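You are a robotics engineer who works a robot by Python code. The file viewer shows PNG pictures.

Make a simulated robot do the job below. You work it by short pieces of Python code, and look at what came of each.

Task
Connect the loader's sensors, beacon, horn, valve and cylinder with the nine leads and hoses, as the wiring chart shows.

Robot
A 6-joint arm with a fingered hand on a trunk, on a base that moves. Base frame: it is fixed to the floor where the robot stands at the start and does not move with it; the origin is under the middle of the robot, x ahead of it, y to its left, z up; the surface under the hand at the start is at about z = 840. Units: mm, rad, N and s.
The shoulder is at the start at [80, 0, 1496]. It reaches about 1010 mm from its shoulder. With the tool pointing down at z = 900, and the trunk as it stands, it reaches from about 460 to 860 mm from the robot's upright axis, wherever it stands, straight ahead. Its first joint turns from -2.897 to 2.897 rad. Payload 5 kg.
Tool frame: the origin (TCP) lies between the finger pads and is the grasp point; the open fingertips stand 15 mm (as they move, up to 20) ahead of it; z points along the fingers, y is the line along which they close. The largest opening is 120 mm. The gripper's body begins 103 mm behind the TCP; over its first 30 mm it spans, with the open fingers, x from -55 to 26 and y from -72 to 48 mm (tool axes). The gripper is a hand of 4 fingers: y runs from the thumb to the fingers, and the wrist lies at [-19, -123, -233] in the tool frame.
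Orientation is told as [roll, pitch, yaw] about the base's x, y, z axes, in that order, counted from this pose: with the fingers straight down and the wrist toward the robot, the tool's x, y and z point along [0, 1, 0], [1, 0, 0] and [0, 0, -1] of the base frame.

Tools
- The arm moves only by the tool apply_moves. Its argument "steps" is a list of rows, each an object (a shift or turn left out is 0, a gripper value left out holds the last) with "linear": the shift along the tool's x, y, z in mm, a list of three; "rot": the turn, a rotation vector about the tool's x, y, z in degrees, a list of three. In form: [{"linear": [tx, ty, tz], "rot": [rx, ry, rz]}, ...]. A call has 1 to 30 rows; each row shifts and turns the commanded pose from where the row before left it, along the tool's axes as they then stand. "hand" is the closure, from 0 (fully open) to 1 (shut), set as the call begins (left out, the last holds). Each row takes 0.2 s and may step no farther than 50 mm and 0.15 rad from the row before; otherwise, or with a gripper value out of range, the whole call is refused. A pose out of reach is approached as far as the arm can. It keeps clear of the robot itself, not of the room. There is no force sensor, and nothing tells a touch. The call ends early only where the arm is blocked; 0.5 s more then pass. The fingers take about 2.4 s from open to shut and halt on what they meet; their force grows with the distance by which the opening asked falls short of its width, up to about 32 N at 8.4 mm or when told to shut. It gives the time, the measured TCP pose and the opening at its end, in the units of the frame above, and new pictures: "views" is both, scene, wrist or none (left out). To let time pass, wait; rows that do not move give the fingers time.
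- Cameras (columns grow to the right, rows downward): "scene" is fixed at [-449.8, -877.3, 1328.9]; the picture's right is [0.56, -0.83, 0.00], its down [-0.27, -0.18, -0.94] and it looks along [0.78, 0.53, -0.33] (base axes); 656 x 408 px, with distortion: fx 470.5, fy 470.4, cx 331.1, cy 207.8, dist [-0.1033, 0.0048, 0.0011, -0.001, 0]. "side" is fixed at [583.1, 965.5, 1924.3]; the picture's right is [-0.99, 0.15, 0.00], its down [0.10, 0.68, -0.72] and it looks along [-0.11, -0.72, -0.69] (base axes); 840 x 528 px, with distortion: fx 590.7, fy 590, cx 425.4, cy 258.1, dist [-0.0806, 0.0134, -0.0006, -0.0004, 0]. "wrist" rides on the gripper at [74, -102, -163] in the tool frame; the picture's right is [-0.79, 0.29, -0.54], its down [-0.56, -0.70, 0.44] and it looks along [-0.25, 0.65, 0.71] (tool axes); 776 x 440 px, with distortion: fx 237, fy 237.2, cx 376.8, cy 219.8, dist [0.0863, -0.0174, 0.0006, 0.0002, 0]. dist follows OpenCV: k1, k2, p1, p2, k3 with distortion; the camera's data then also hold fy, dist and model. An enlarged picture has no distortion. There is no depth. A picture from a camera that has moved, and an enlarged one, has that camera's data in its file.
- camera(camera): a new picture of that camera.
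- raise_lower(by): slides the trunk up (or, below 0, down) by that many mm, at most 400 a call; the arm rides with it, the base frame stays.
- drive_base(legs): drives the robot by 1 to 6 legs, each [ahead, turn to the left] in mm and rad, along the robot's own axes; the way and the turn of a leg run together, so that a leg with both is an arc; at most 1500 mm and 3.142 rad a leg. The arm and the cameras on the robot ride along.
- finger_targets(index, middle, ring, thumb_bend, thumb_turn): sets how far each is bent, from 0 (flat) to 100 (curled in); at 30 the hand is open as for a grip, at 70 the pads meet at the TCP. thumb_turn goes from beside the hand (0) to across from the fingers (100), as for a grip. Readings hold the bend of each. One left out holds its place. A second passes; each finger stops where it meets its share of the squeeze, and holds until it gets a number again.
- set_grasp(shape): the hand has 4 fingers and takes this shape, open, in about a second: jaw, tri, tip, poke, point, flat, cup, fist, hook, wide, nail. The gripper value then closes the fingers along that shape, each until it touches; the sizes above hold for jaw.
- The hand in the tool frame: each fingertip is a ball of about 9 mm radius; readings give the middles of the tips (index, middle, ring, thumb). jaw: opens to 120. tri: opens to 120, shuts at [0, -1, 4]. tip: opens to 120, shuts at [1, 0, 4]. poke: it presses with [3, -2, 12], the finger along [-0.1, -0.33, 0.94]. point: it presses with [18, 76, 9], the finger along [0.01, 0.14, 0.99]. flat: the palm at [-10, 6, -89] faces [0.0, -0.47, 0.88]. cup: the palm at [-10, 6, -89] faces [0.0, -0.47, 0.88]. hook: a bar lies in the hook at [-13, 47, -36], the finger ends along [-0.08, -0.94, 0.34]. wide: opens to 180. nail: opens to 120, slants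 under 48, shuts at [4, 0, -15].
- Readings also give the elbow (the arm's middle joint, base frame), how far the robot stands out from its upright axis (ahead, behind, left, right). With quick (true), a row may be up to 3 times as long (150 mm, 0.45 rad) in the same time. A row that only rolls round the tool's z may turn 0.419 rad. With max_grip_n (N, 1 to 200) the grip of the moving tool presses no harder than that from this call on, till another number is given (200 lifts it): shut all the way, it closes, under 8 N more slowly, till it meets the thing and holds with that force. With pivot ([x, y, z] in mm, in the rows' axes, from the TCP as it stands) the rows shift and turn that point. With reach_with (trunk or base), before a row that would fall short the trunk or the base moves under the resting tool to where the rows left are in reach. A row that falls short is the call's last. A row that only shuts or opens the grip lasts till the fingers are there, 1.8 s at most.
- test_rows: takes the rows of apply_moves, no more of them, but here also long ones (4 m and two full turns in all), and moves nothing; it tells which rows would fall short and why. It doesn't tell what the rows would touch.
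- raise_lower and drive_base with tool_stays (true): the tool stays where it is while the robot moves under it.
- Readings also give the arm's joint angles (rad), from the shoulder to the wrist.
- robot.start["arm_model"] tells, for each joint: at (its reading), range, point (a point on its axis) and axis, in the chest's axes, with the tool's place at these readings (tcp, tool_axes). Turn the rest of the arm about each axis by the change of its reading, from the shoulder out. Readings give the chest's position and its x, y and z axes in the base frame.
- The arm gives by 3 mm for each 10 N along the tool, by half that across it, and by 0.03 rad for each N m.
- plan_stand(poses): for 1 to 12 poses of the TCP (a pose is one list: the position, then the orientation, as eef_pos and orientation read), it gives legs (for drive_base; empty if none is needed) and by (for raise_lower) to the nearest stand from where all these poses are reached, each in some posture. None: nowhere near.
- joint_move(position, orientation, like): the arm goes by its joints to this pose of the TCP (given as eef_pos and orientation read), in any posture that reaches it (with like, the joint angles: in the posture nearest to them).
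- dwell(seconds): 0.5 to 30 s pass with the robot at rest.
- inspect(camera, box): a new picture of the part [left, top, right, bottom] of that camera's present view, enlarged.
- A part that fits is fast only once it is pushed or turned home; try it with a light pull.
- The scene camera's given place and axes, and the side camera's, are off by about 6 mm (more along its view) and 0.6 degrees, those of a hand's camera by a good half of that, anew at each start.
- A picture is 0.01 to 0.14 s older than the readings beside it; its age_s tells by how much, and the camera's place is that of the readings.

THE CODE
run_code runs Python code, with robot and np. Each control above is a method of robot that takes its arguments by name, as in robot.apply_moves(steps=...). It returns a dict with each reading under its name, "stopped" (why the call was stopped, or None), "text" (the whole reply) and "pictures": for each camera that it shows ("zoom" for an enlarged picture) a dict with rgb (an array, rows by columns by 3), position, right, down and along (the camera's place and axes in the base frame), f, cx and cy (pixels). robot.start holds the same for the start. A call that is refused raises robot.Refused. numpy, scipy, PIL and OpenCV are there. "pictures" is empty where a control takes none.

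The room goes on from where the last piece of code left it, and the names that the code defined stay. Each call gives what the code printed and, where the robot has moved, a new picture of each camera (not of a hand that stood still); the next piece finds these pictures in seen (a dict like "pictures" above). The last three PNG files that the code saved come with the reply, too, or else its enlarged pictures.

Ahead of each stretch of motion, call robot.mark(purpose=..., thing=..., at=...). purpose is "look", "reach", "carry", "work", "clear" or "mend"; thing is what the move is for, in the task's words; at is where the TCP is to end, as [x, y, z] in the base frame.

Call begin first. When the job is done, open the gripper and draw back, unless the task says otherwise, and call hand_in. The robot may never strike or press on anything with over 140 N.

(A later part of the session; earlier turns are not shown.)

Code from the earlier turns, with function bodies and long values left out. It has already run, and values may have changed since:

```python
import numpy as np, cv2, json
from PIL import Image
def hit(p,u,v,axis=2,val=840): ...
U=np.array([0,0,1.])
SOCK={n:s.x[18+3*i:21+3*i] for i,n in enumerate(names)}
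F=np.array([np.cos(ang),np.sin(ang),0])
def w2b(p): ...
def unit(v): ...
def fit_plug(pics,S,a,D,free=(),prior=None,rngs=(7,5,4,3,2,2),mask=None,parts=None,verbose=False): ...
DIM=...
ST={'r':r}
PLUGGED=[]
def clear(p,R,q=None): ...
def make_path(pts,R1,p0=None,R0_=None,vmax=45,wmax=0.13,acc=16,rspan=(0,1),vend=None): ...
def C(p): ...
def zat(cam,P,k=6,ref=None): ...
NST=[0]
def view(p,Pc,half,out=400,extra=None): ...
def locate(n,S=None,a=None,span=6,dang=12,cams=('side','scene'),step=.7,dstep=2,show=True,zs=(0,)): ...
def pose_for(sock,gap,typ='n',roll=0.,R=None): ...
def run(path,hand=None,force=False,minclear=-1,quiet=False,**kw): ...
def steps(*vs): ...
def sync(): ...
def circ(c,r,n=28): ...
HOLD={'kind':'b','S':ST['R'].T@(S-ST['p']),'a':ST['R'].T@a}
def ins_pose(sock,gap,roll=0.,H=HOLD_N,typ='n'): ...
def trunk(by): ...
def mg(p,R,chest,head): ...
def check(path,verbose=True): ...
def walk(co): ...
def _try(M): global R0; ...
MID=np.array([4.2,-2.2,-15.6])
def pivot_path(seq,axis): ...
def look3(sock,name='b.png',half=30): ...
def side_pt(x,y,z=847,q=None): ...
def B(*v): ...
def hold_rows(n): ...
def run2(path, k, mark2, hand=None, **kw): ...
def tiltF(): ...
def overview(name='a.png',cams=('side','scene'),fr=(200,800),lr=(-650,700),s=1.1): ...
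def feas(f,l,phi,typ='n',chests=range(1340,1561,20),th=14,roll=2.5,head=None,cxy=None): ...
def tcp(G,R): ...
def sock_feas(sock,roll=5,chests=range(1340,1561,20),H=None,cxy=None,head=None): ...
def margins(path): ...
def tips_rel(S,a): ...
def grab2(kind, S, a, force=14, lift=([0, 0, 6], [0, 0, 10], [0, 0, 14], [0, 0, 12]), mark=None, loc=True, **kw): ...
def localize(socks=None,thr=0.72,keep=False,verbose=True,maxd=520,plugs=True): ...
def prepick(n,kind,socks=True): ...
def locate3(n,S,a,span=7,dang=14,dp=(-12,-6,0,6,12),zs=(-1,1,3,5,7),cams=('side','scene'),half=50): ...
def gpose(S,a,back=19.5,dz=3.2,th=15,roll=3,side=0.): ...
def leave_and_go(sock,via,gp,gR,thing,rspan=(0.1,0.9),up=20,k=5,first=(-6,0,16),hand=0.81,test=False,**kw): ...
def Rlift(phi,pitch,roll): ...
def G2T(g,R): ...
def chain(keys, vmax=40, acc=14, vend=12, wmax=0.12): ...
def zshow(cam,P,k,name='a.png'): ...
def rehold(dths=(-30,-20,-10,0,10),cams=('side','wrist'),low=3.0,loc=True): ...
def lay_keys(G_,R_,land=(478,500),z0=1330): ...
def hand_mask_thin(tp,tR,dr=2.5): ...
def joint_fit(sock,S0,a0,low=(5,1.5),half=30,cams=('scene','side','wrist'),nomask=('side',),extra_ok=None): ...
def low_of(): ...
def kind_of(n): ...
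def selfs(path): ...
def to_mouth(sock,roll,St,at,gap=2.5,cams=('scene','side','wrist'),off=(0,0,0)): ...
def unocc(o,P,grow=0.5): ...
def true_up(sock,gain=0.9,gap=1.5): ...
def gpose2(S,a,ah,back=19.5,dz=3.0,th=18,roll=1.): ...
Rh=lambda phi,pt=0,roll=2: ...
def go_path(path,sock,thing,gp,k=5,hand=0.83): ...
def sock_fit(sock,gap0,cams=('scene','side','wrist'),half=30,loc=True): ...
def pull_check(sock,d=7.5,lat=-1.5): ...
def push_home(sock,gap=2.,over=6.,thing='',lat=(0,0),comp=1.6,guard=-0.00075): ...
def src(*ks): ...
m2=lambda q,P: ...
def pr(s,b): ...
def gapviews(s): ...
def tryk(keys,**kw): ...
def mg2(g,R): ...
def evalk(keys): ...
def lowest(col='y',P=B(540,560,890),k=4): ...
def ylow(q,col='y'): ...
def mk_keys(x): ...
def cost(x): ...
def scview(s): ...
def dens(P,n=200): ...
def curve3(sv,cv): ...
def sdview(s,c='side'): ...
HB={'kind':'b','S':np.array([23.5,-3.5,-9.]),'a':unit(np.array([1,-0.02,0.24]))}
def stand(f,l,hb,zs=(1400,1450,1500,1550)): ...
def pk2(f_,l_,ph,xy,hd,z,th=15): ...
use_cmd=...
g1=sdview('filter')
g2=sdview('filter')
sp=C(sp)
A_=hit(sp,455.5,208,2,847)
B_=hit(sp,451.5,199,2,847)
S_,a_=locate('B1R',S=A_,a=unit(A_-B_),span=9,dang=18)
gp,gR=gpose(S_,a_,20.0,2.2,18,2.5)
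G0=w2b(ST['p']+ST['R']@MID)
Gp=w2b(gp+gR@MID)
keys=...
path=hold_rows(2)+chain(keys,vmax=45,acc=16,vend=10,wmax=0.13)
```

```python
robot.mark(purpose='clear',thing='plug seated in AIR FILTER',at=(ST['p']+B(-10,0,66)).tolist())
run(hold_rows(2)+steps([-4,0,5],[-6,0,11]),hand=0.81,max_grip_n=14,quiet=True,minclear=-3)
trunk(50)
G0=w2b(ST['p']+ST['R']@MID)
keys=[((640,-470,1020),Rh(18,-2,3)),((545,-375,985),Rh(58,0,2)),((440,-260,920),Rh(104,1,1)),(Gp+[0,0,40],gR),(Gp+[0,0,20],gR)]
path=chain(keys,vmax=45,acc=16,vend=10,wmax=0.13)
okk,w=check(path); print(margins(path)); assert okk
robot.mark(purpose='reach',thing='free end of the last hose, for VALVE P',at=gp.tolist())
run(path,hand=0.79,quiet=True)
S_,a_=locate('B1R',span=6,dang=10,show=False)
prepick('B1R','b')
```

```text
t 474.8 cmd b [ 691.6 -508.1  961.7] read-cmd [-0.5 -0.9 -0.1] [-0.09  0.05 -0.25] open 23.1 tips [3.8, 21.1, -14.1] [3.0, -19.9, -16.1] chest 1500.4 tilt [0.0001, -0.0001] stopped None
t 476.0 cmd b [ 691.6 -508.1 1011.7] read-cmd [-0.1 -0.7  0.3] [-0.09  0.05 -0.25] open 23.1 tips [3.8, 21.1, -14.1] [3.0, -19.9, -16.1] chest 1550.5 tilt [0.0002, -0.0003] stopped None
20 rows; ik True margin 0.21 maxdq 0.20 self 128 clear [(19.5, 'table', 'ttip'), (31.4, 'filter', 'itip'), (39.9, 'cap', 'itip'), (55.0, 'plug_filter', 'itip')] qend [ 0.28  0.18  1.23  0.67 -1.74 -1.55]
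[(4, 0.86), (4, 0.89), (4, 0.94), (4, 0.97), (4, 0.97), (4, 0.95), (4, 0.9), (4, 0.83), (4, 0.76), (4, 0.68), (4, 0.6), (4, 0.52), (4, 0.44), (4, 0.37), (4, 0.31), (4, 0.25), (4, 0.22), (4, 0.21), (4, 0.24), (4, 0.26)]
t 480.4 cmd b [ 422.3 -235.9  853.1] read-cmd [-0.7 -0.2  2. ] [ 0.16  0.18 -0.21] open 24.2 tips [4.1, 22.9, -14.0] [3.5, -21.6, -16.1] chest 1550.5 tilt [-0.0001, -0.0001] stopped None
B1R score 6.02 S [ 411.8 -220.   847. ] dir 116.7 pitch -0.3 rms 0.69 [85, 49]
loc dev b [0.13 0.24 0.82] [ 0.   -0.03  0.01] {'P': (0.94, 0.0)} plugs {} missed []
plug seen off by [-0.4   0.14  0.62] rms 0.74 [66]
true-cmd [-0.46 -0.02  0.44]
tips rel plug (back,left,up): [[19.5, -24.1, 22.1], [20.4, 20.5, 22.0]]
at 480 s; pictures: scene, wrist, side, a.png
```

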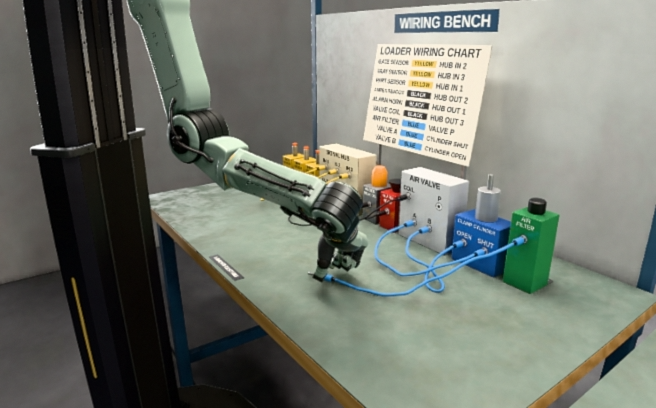

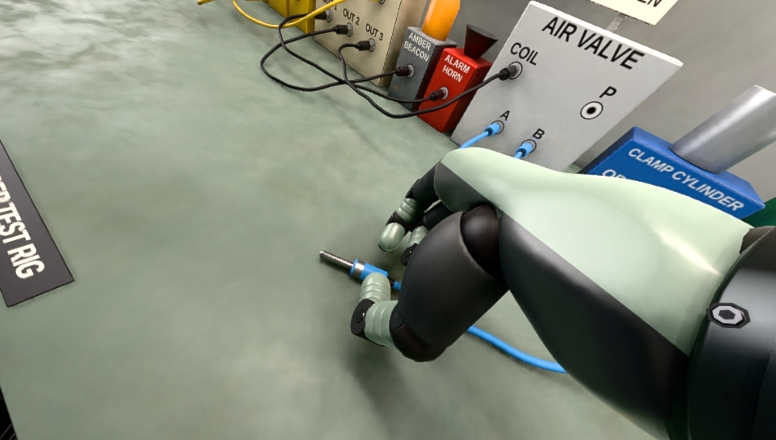

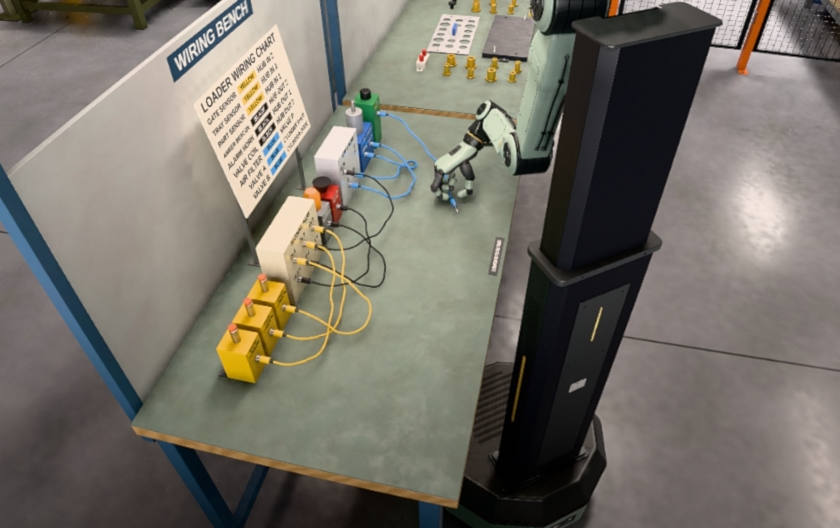

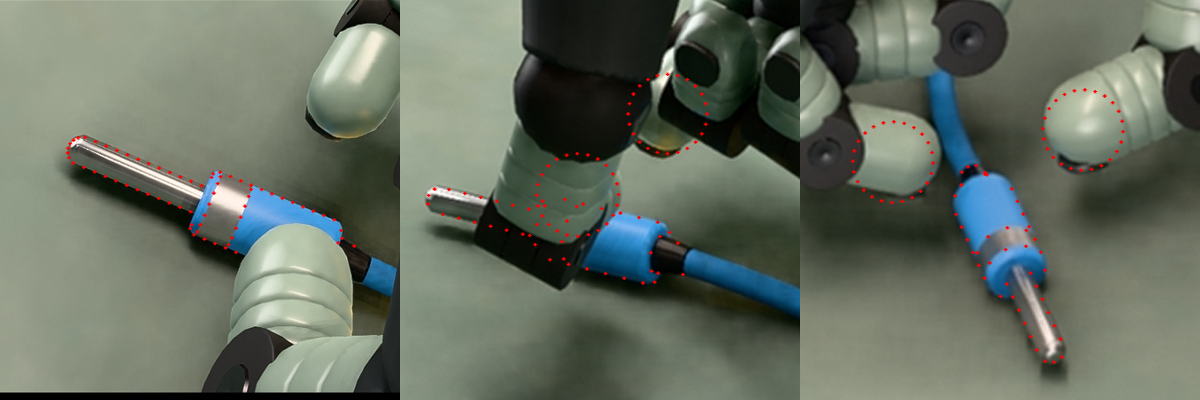

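```python
gp,gR=gpose(S_,a_,20.5,2.0,18,2.5)
sync()
run(make_path([gp+U*8,gp],gR,acc=10,vend=6),minclear=-3,quiet=True)
ok=grab2('b',S_,a_,14,lift=([0,0,6],[1,-1,10],[3,-2,14],[5,-3,12]),mark=dict(purpose='carry',thing='last blue hose, plug to VALVE P',at=ins_pose('P',20,0,H=HB)[0].tolist()),zprior=(2.6,1.2))
print(low_of())
```

```text
true-cmd [-0.46 -0.02  0.44] [ 0.21  0.19 -0.18]
t 481.2 cmd b [ 422.6 -236.3  833. ] read-cmd [0.9 0.5 2.3] [-0.05 -0.18  0.08] open 24.2 tips [4.1, 22.9, -14.0] [3.1, -22.3, -17.0] chest 1550.5 tilt [-0.0001, 0.0001] stopped None
t 483.4 cmd b [ 422.6 -236.3  833. ] read-cmd [0.7 0.8 2. ] [-0.05 -0.18  0.08] open 7.2 tips [4.6, 10.9, -14.4] [3.1, -15.0, -16.5] chest 1550.5 tilt [0.0, 0.0] stopped None
t 484.6 cmd b [ 431.6 -242.3  875. ] read-cmd [1.2 0.4 3.4] [-0.08 -0.13  0.08] open 7.0 tips [4.6, 10.9, -14.4] [3.1, -15.0, -16.5] chest 1550.5 tilt [0.0, -0.0002] stopped None
loc dev b [0. 0. 0.] [0. 0. 0.] {} plugs {} missed []
in hand: back 19.9 low 1.12 y -3.35 theta 17.5 yaw -3.6 rms 0.68 ['scene', 'side', 'wrist'] [40, 48, 69] sd [0.04 0.03 0.05] [0.12 0.13]
(1.12, 19.9)
at 485 s; pictures: scene, wrist, side, a.png
```

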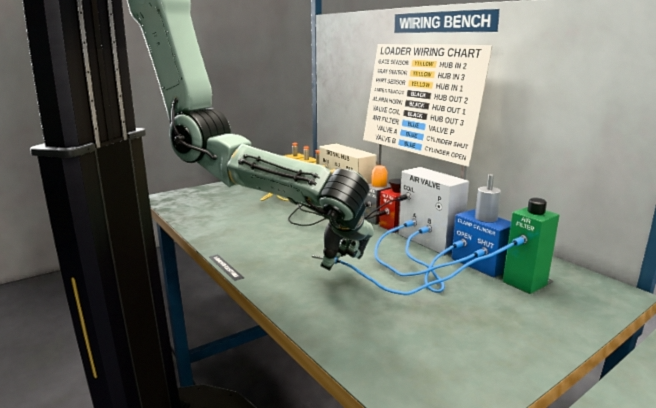

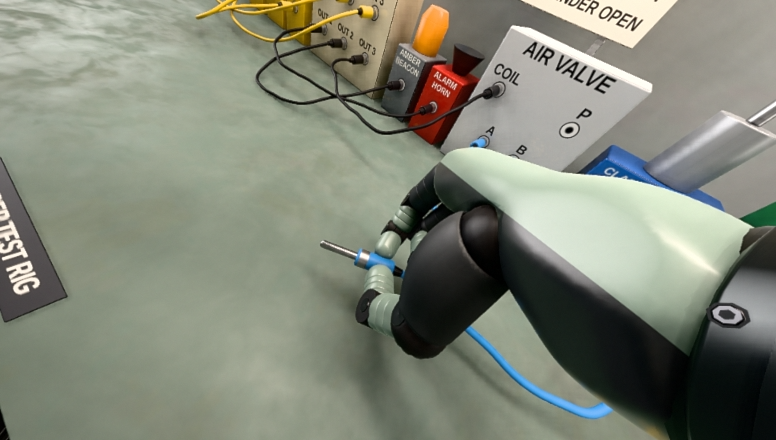

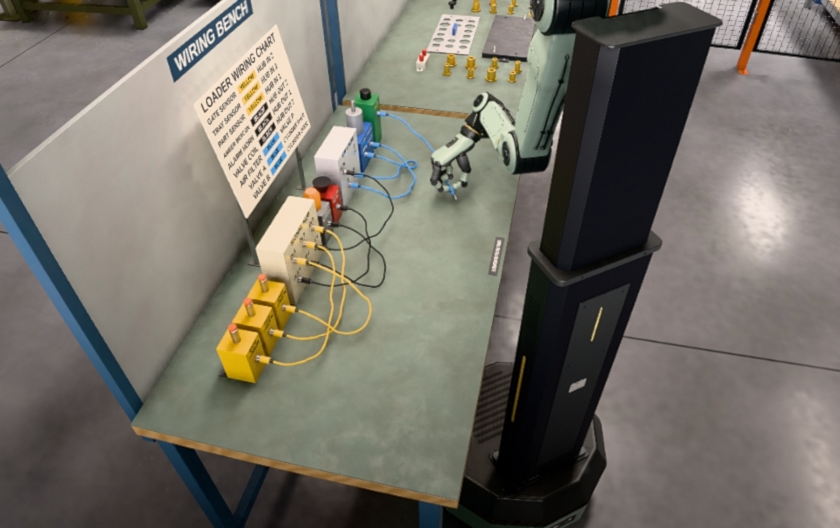

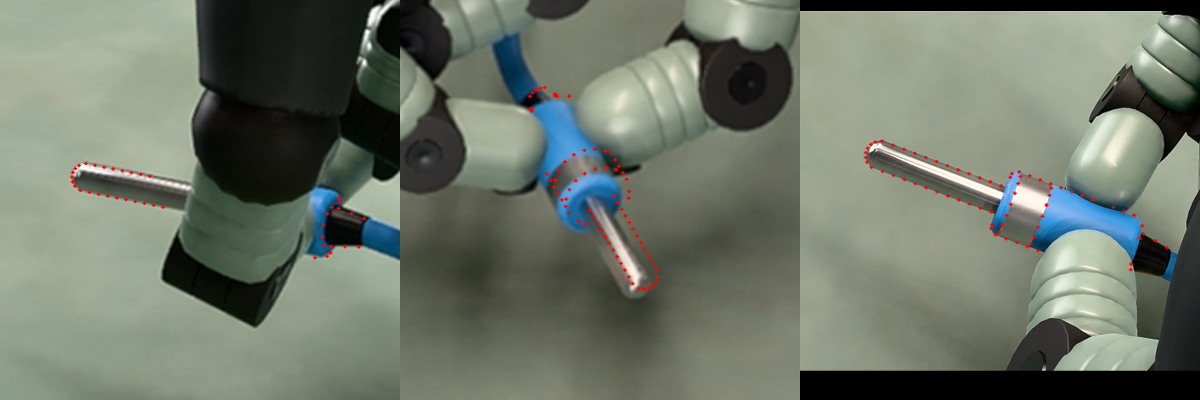

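```python
ROLL=0
p_,R_=pose_for('P',26,'n',ROLL); Gs=w2b(p_+R_@MID); print(Gs)
keys=[((478,-245,945),Rh(86,1,1)),((555,-255,972),Rh(42,1,0)),((618,-269,966),Rh(9,1,0)),(Gs,R_)]
path=chain(keys,vmax=40,acc=14,vend=8,wmax=0.13)
okk,w=check(path); print(margins(path)); print('seated',clear(p_+F*58,R_)[:4]); assert okk and min(m for j,m in margins(path))>0.12
run(path,max_grip_n=15,quiet=True)
Z_,ob=localize(thr=0.58)
_uc=use_cmd
if len(ob)>=1: use_cmd=lambda: None
try: St_,at_=rehold((-15,-10,0,9),low=2.8,cams=('wrist',),loc=False)
finally: use_cmd=_uc
rj=joint_fit('P',St_,at_,cams=('scene','side','wrist'),half=45)
```

```text
[ 647.41842139 -273.92071848  960.95362914]
20 rows; ik True margin 0.23 maxdq 0.22 self 79 clear [(45.6, 'table', 'ttip'), (54.2, 'plug_coil', 'tIP'), (61.7, 'plug_B', 'ttip'), (65.8, 'valve', 'tIP')] qend [-0.47  0.11  1.6  -0.52 -1.24  1.35]
[(4, 0.23), (4, 0.25), (4, 0.29), (4, 0.34), (4, 0.41), (4, 0.49), (4, 0.56), (4, 0.64), (4, 0.72), (2, 0.72), (2, 0.71), (2, 0.71), (2, 0.72), (2, 0.74), (2, 0.78), (2, 0.83), (4, 0.84), (4, 0.81), (4, 0.78), (4, 0.77)]
seated [(7.8, 'valve', 'tIP'), (16.5, 'cyl', 'iDIP'), (33.8, 'rod', 'iPIP'), (41.6, 'plug_coil', 'tIP')]
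t 489.0 cmd b [ 648.  -276.2  944.8] read-cmd [0.8 0.9 1.1] [-0.42 -0.27  0.1 ] open 6.0 tips [4.6, 10.9, -14.4] [3.5, -15.4, -17.2] chest 1550.5 tilt [0.0, 0.0] stopped None
loc dev b [ 0.14 -1.43 -1.07] [-0.   -0.1  -0.05] {'P': (0.86, 1.6)} plugs {'coil': (0.86, 1.58), 'A': (0.5, 0.37), 'B': (0.39, 0.82), 'open': (0.37, 0.38), 'shut': (0.29, 0.55)} missed []
coarse 3.59 0.0
in hand: back 20.2 low 3.24 y -2.32 theta 16.2 yaw -1.5 rms 0.53 ['wrist'] [59] sd [0.12 0.22 0.39] [0.33 0.5 ]
theta 16.0 yaw -1.7 rms 0.46 [6, 35, 58] tip-socket [-25.58  -2.24  -0.97] axis L -1.8 U 1.8
at 489 s; pictures: scene, wrist, side, a.png
```

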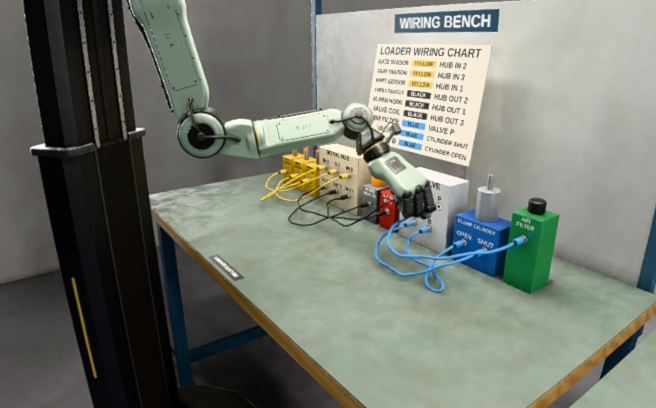

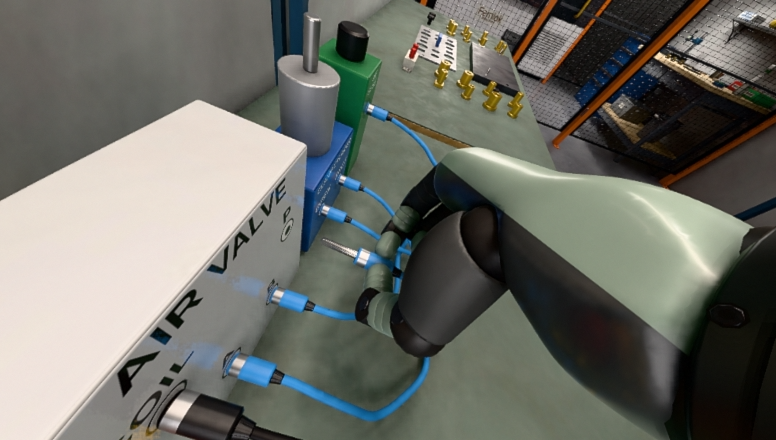

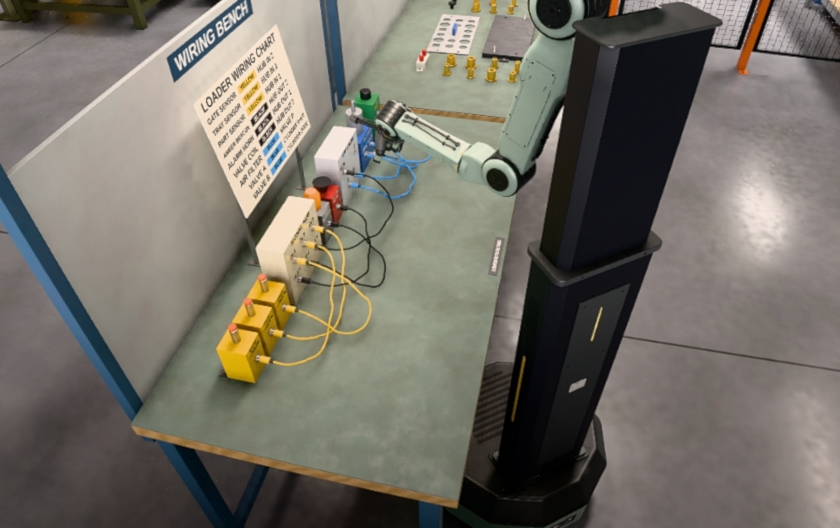

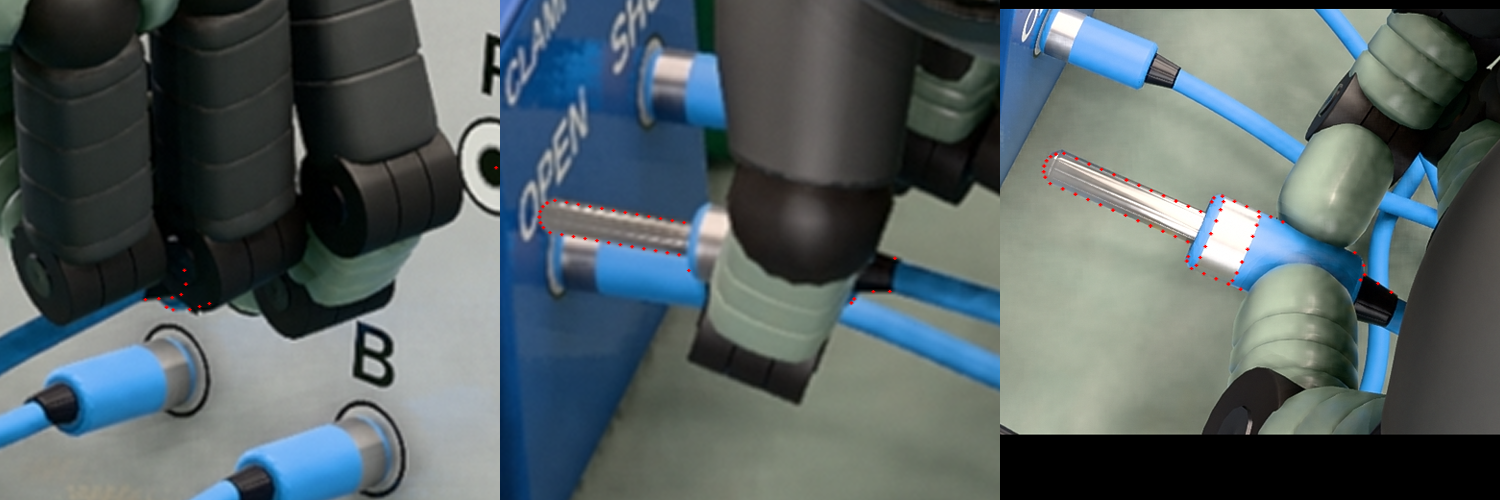

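```python
St_,at_=rj; HOLD['S'],HOLD['a']=St_,at_; print('low,back',low_of())
sync()
p,R=pose_for('P',3,'n',ROLL); print('seated clear',clear(p+F*33,R)[:3])
run(make_path([p-F*8,p],R,acc=10,vend=5),quiet=True)
Z_,ob=localize(thr=0.55)
if len(ob)<1: use_cmd()
rj=joint_fit('P',HOLD['S'],HOLD['a'],cams=('scene','side','wrist'),half=45)
```

```text
low,back (3.65, 20.2)
true-cmd [0.17 0.54 0.01] [-0.36 -0.32  0.16]
seated clear [(11.2, 'valve', 'itip'), (18.9, 'cyl', 'iDIP'), (34.4, 'rod', 'iPIP')]
t 490.1 cmd b [ 670.3 -274.8  947.3] read-cmd [ 1.4 -0.1  1. ] [ 0.17  0.07 -0.28] open 6.0 tips [4.6, 10.9, -14.4] [3.5, -15.4, -17.2] chest 1550.5 tilt [0.0001, 0.0] stopped None
loc dev b [ 0.08 -0.28 -0.85] [-0.01 -0.1   0.01] {'P': (0.69, 0.9)} plugs {'A': (0.6, 0.55), 'B': (0.54, 0.88), 'open': (0.4, 0.33), 'shut': (0.35, 0.42)} missed []
theta 15.6 yaw -1.8 rms 0.53 [9, 37, 59] tip-socket [-2.87 -0.07  0.17] axis L -0.1 U 0.4
at 490 s; pictures: scene, wrist, side, a.png
```

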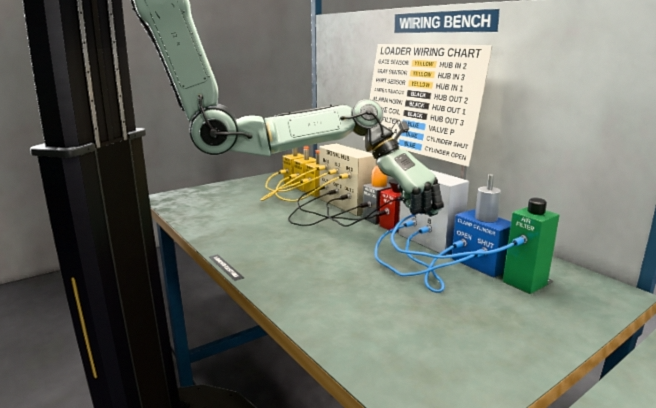

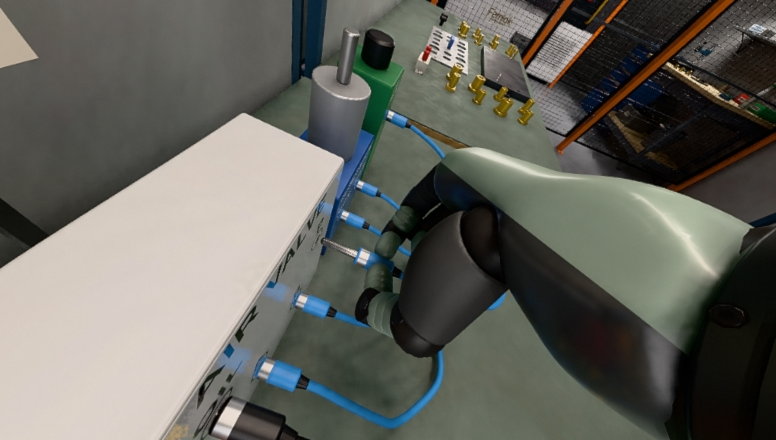

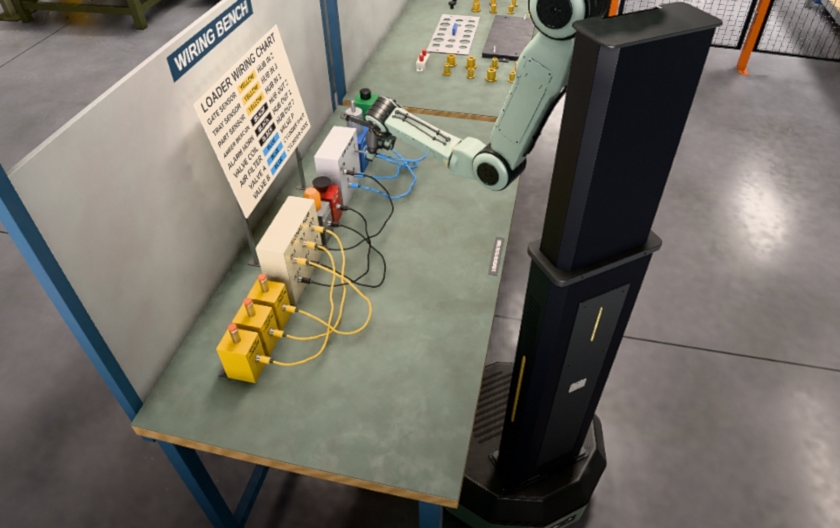

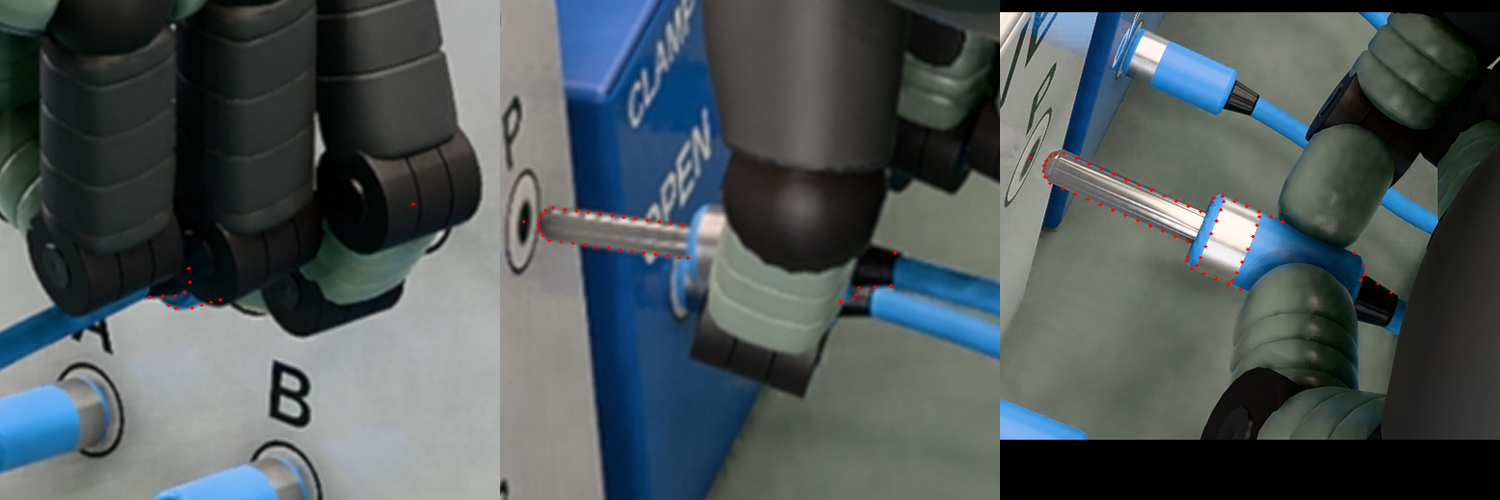

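```python
HOLD['S'],HOLD['a']=rj
robot.mark(purpose='work',thing='hose plug into VALVE P',at=(ST['p']+F*33).tolist())
ST['t0']=tiltF(); f0=np.array(ST['r']['fingertips'])[[0,3]]
run(steps([1.5,0,0],[2.0,0,0],[2.0,0,0],[2.0,0,0]),quiet=True,minclear=-4)
df=np.abs(np.array(ST['r']['fingertips'])[[0,3]]-f0).max(); dt_=tiltF()-ST['t0']; print(dt_,df)
if dt_>-0.00045 and df<2.6:
    run(steps([3.5,0,0],[4,0,0],[4,0,0],[3.5,0,0],[3,0.1,0.1],[3,0.2,0.1],[3,0.2,0.1],[3,0.2,0.1],[2.8,0.1,0],[2.5,0,0],[2.0,0,0]),max_grip_n=21,quiet=True,minclear=-10); print(tiltF()-ST['t0'])
use_cmd(); ST['dev'][NST[0]]*=0; look3('P',half=30)
```

```text
t 491.2 cmd b [ 677.8 -274.8  947.3] read-cmd [-0.4 -0.1  0.2] [ 0.17 -0.05 -0.28] open 6.0 tips [4.6, 10.9, -14.4] [3.5, -15.4, -17.2] chest 1550.5 tilt [0.0001, 0.0001] stopped None
-3.616344098847696e-05 0.0
t 493.8 cmd b [ 712.1 -274.   947.7] read-cmd [-5.9 -0.1  1.2] [ 0.23  0.12 -0.05] open 5.6 tips [5.7, 10.8, -13.8] [2.0, -14.0, -16.3] chest 1550.4 tilt [-0.0017, 0.0008] stopped None
-0.001967483500093937
at 494 s; pictures: scene, wrist, side, b.png
```

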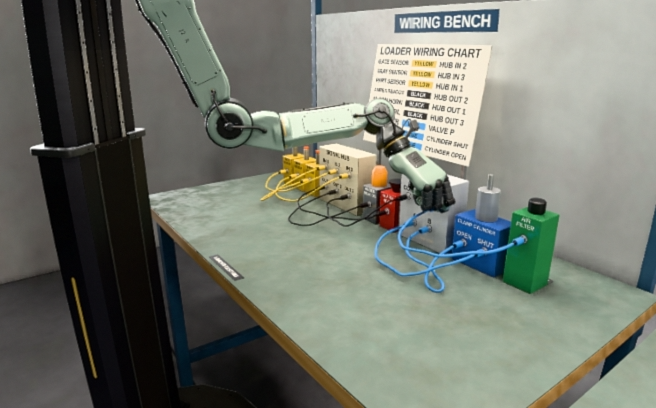

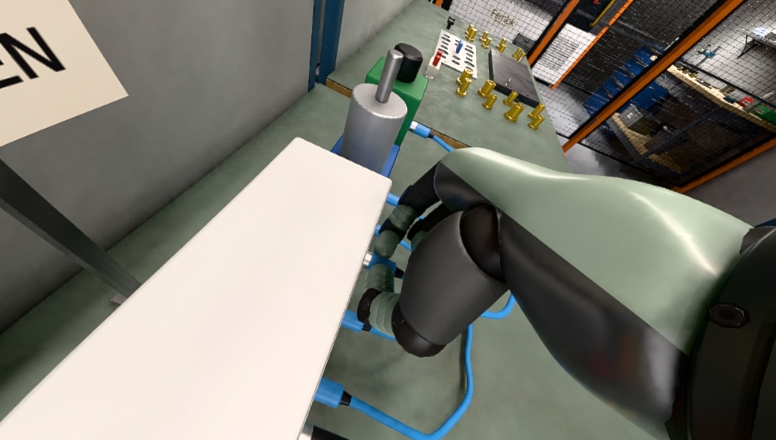

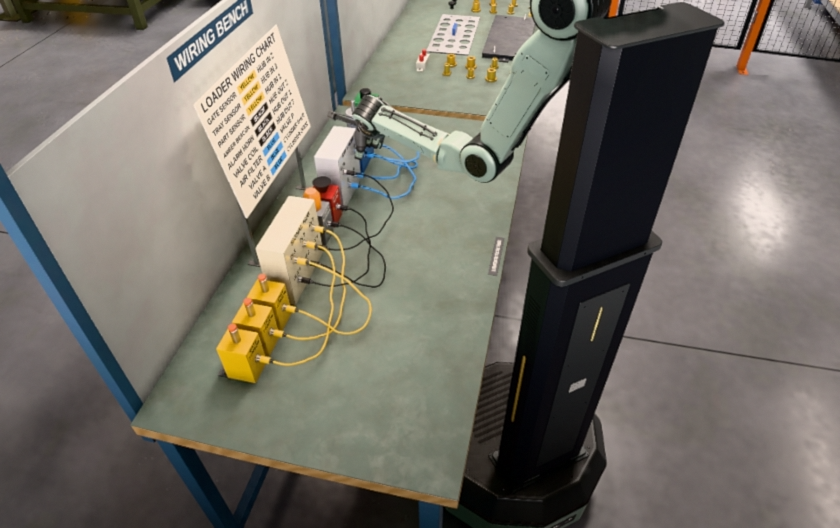

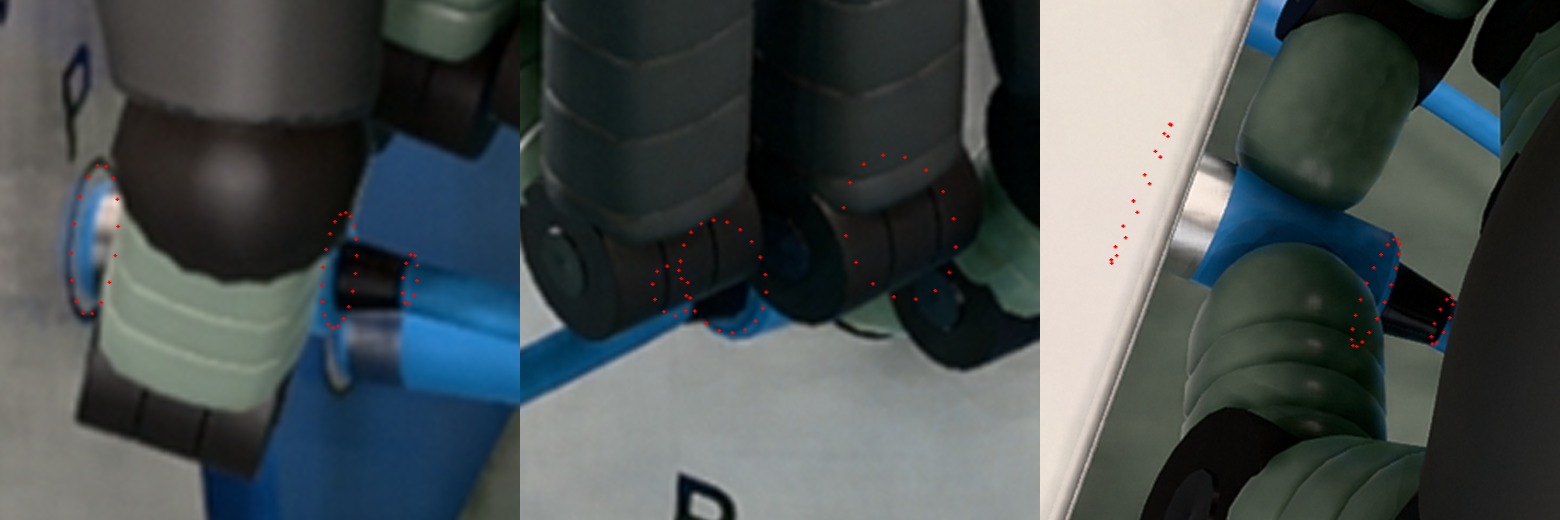

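```python
def sdview2(s):
    q=C(zat('side',SOCK[s]-F*20,k=6)); P=SOCK[s]
    return view(q,P-F*20,27,520,np.vstack([circ(P-F*29.5,6.6,20),circ(P-F*38,2.9,10)]))
g1=sdview2('P')
robot.mark(purpose='work',thing='light pull on the plug in VALVE P',at=(ST['p']+B(-10.5,-0.8,0)).tolist())
run(steps([-4,-0.3,0],[-3.5,-0.3,0],[-3,-0.2,0]),quiet=True,minclear=-10); print(tiltF()-ST['t0'])
g2=sdview2('P'); Image.fromarray(np.hstack([g1,g2])).save('a.png')
```

```text
t 494.9 cmd b [ 701.6 -274.8  947.7] read-cmd [2.  0.7 1.6] [0.23 0.12 0.17] open 5.1 tips [7.0, 11.0, -13.7] [3.5, -15.3, -16.6] chest 1550.4 tilt [0.0008, -0.0004] stopped None
0.0007972777531373997
at 495 s; pictures: scene, wrist, side, a.png
```

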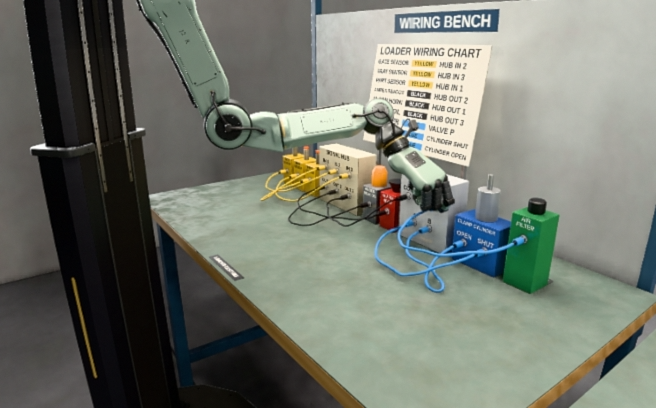

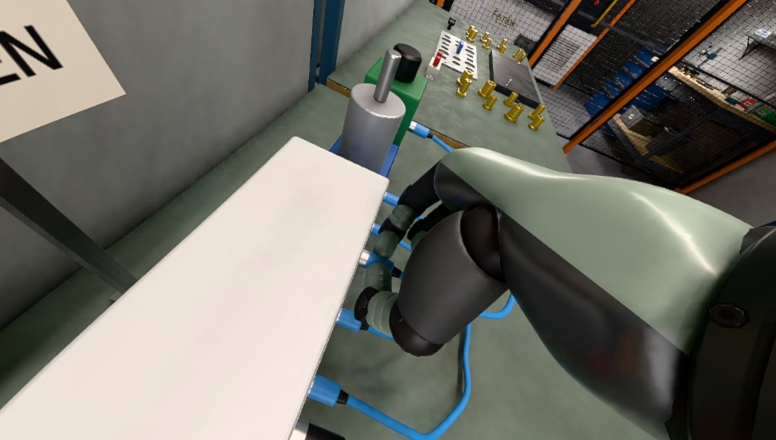

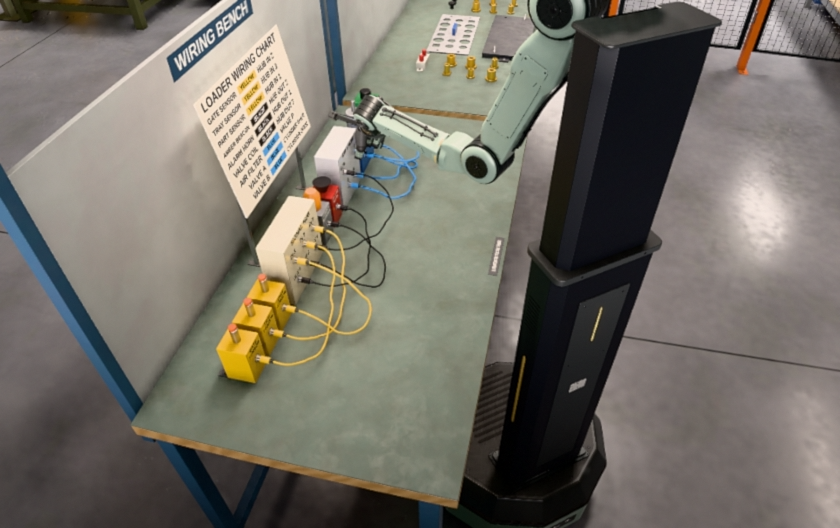

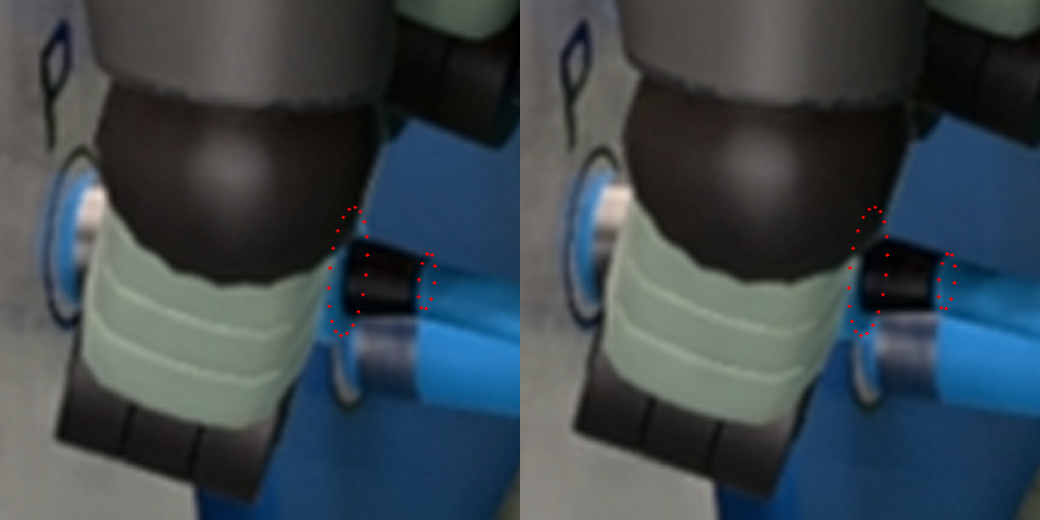

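```python
PLUGGED.append('P')
G0=w2b(ST['p']+ST['R']@MID)
keys=[((G0+[-8,0,17]),ST['R']),((G0+[-45,0,65]),ST['R']),((570,-285,1110),Rh(2,0,0))]
path=hold_rows(2)+chain(keys,vmax=42,acc=16,vend=12,wmax=0.13)
okk,w=check(path); print(margins(path)); assert okk
robot.mark(purpose='clear',thing='plug seated in VALVE P; hand clear of the rig',at=path[-1][0].tolist())
run(path[:6],hand=0.81,max_grip_n=14,quiet=True,minclear=-3)
run(path[6:]+[path[-1]]*4,hand=0.0,quiet=True)
order=['gate','tray','part','in1','in2','in3','out1','out2','out3','beacon','horn','coil','A','B','P','open','shut','filter']
for c,nm in (('side','a.png'),('scene','b.png')):
    ims=[]
    for s in order:
        q=C(zat(c,SOCK[s]-F*20,k=6)); P=SOCK[s]
        im=view(q,P-F*19,28,260,np.vstack([circ(P-F*29.5,6.6,20),circ(P-F*38,2.9,10)])).copy()
        cv2.putText(im,s,(4,16),0,0.55,(255,255,255),2); ims.append(im)
    Image.fromarray(np.vstack([np.hstack(ims[i:i+6]) for i in (0,6,12)])).save(nm)
```

```text
10 rows; ik True margin 0.43 maxdq 0.14 self 108 clear [(1.2, 'plug_P', 'mDIP'), (12.9, 'valve', 'itip'), (20.4, 'cyl', 'iDIP'), (48.0, 'rod', 'iPIP')] qend [-0.31  0.05  2.14 -0.36 -1.57  0.93]
[(4, 0.77), (4, 0.77), (4, 0.74), (4, 0.69), (4, 0.61), (4, 0.54), (4, 0.49), (4, 0.46), (4, 0.44), (2, 0.43)]
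t 497.5 cmd b [ 637.1 -276.5 1034. ] read-cmd [0.3 0.4 1.4] [ 0.23  0.2  -0.22] open 23.6 tips [3.5, 20.5, -14.6] [2.4, -21.8, -15.6] chest 1550.5 tilt [0.0007, -0.0004] stopped None
t 499.3 cmd b [ 570.6 -287.2 1093.9] read-cmd [1.  1.2 1.8] [ 0.23  0.05 -0.12] open 108.1 tips [-0.5, 68.0, 3.6] [-0.5, -68.6, 2.1] chest 1551.1 tilt [-0.0001, 0.0001] stopped None
at 510 s; pictures: scene, wrist, side, a.png, b.png
```

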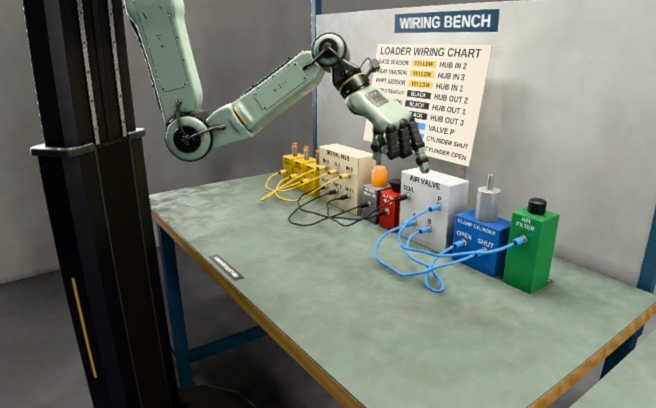

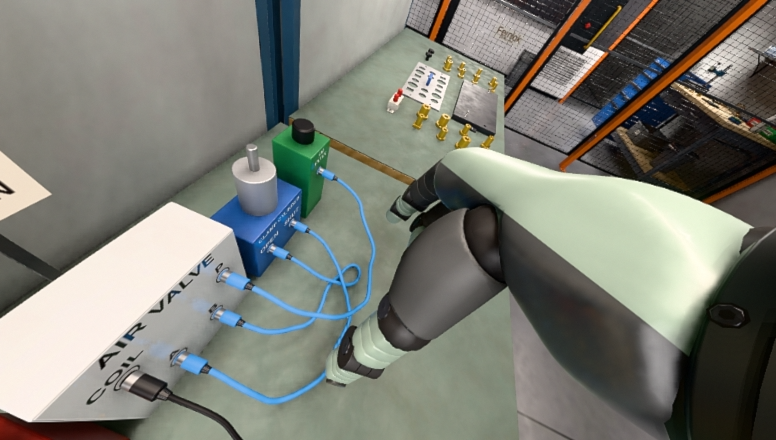

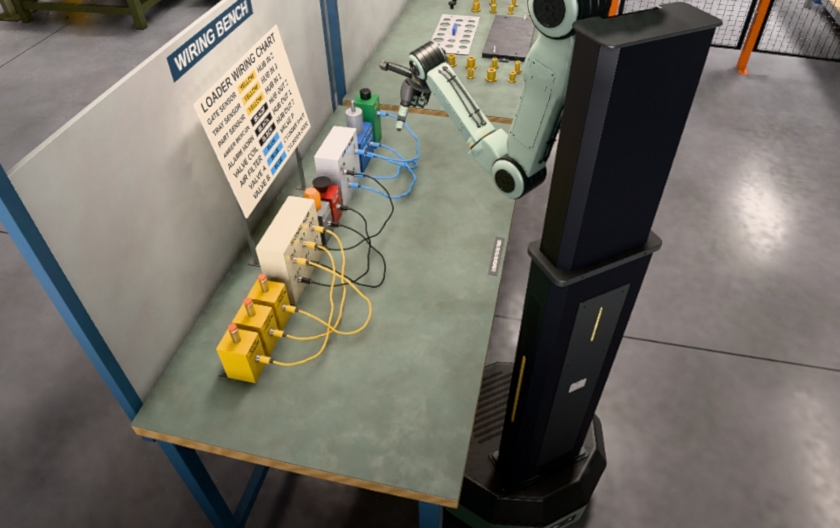

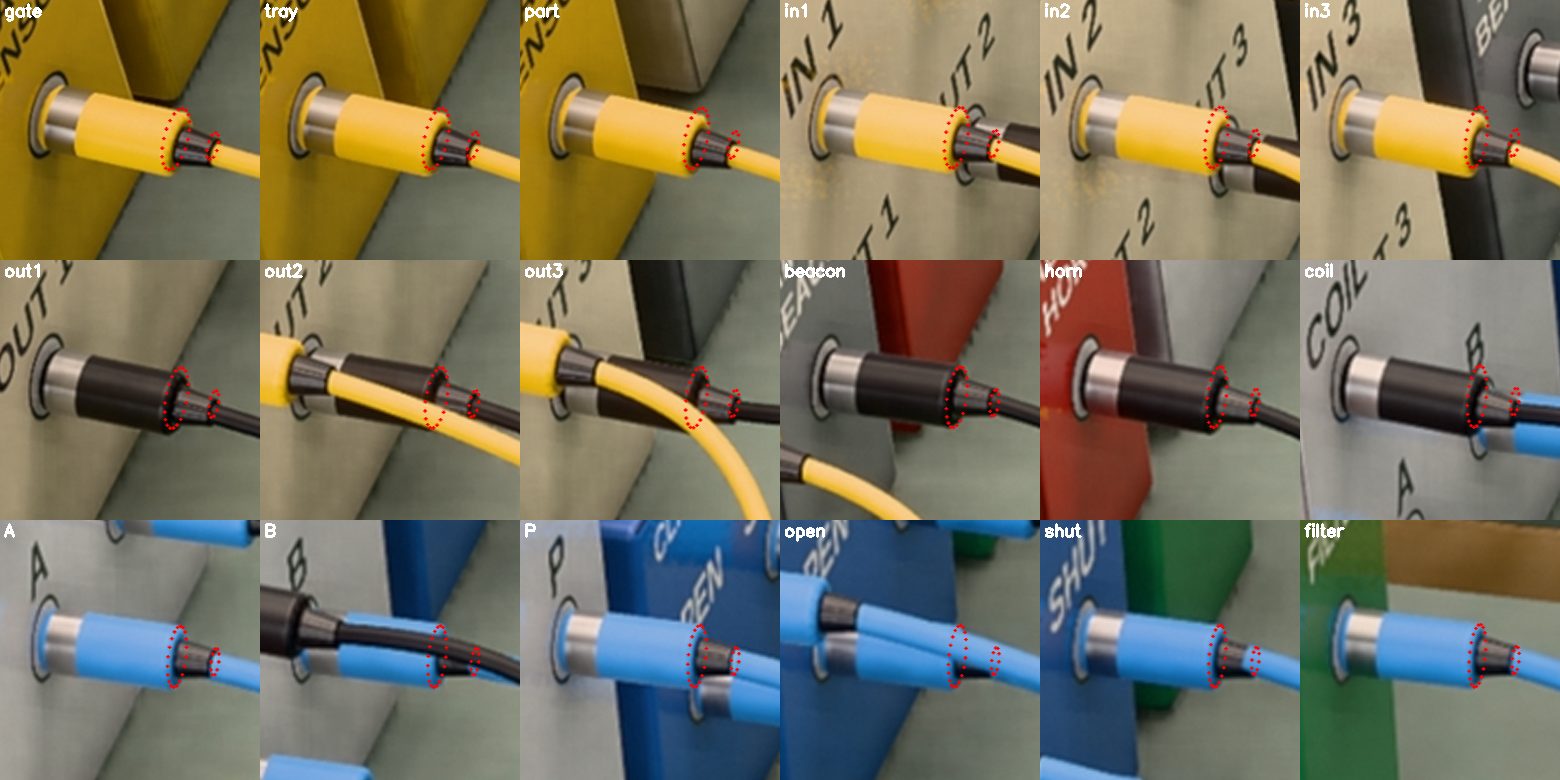

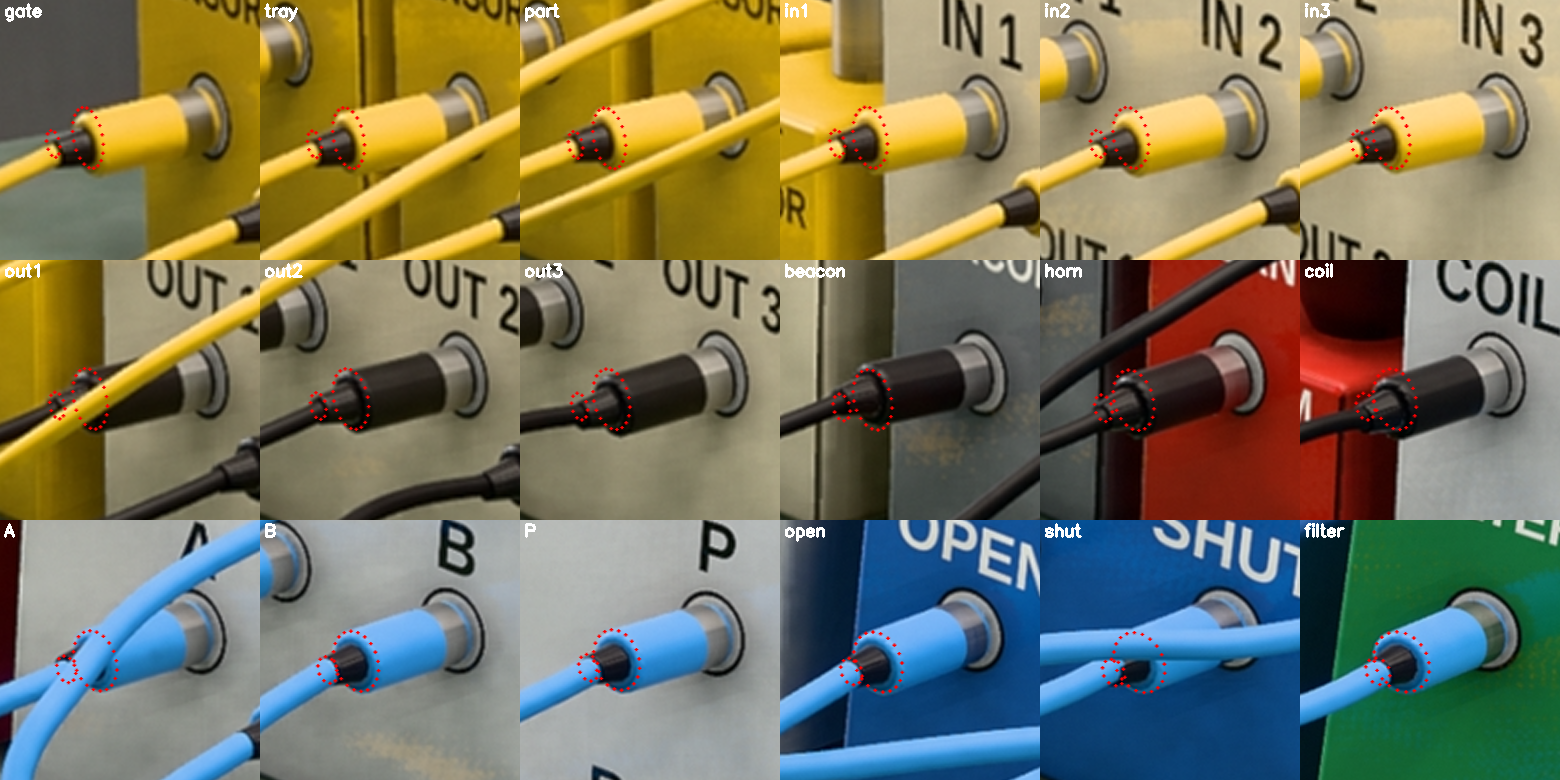

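```python
res_={}
for s in order:
    P0=SOCK[s]; kind='b' if s in ('A','B','P','open','shut','filter') else ('y' if s in ('gate','tray','part','in1','in2','in3') else 'k')
    D=DIM.get(kind,DIM['y'])
    pics=[C(zat(c,P0-F*18,k=6)) for c in ('side','scene')]
    m2=lambda q,P:(P@F<P0@F-1.2)
    def pr(s_,b):
        e=s_+b*((P0-s_)@F)/(b@F)-P0; return e/0.4
    S2,a2,d,info=fit_plug(pics,P0-F*0.3,unit(F+U*0.04),D,rngs=(3,2,1.5,1.2),mask=m2,prior=pr)
    print(s,'shoulder gap %.2f'%(-(S2-P0)@F),'axis L %.1f U %.1f'%tuple(np.degrees(w2b(a2)[1:])),'rms %.2f'%info['rms'],info['n'],'sockF %.2f'%(P0@F))
overview('a.png',fr=(450,800))
q=C(zat('side',B(841,-40,1200),k=3)); q2=C(zat('scene',B(841,-40,1200),k=3))
Image.fromarray(np.hstack([cv2.resize(q['rgb'],(780,490)),cv2.resize(q2['rgb'],(780,490))])).save('b.png')
```

```text
gate shoulder gap 0.37 axis L 0.2 U 3.4 rms 0.25 [52, 47] sockF 723.15
tray shoulder gap 0.33 axis L -0.7 U 2.7 rms 0.34 [52, 50] sockF 723.15
part shoulder gap 0.42 axis L -2.0 U 1.6 rms 0.32 [52, 52] sockF 723.15
in1 shoulder gap 0.20 axis L 0.4 U 1.9 rms 0.32 [51, 50] sockF 723.15
in2 shoulder gap 0.40 axis L 0.3 U 3.0 rms 0.30 [50, 50] sockF 723.14
in3 shoulder gap 0.32 axis L -1.8 U 2.4 rms 0.31 [51, 52] sockF 723.14
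out1 shoulder gap 0.57 axis L -1.1 U 1.9 rms 0.40 [47, 51] sockF 723.15
out2 shoulder gap 0.17 axis L 0.3 U 2.0 rms 0.49 [41, 50] sockF 723.14
out3 shoulder gap 0.22 axis L 0.3 U 3.1 rms 0.47 [42, 50] sockF 723.15
beacon shoulder gap 0.23 axis L 0.4 U 0.9 rms 0.58 [53, 44] sockF 723.15
horn shoulder gap 0.49 axis L -0.9 U 3.2 rms 0.44 [52, 50] sockF 723.15
coil shoulder gap 0.58 axis L -1.1 U 3.5 rms 0.45 [51, 53] sockF 723.16
A shoulder gap 0.10 axis L -0.4 U -0.2 rms 0.28 [50, 45] sockF 723.16
B shoulder gap 0.45 axis L 1.3 U -0.1 rms 0.34 [45, 53] sockF 723.16
P shoulder gap -0.01 axis L 0.3 U 0.6 rms 0.30 [50, 53] sockF 723.16
open shoulder gap 0.13 axis L -0.6 U 1.1 rms 0.38 [42, 53] sockF 723.15
shut shoulder gap 0.39 axis L -0.7 U 0.9 rms 0.35 [52, 46] sockF 723.15
filter shoulder gap 0.04 axis L 0.4 U 0.4 rms 0.29 [53, 53] sockF 723.14
at 534 s; pictures: a.png, b.png
```

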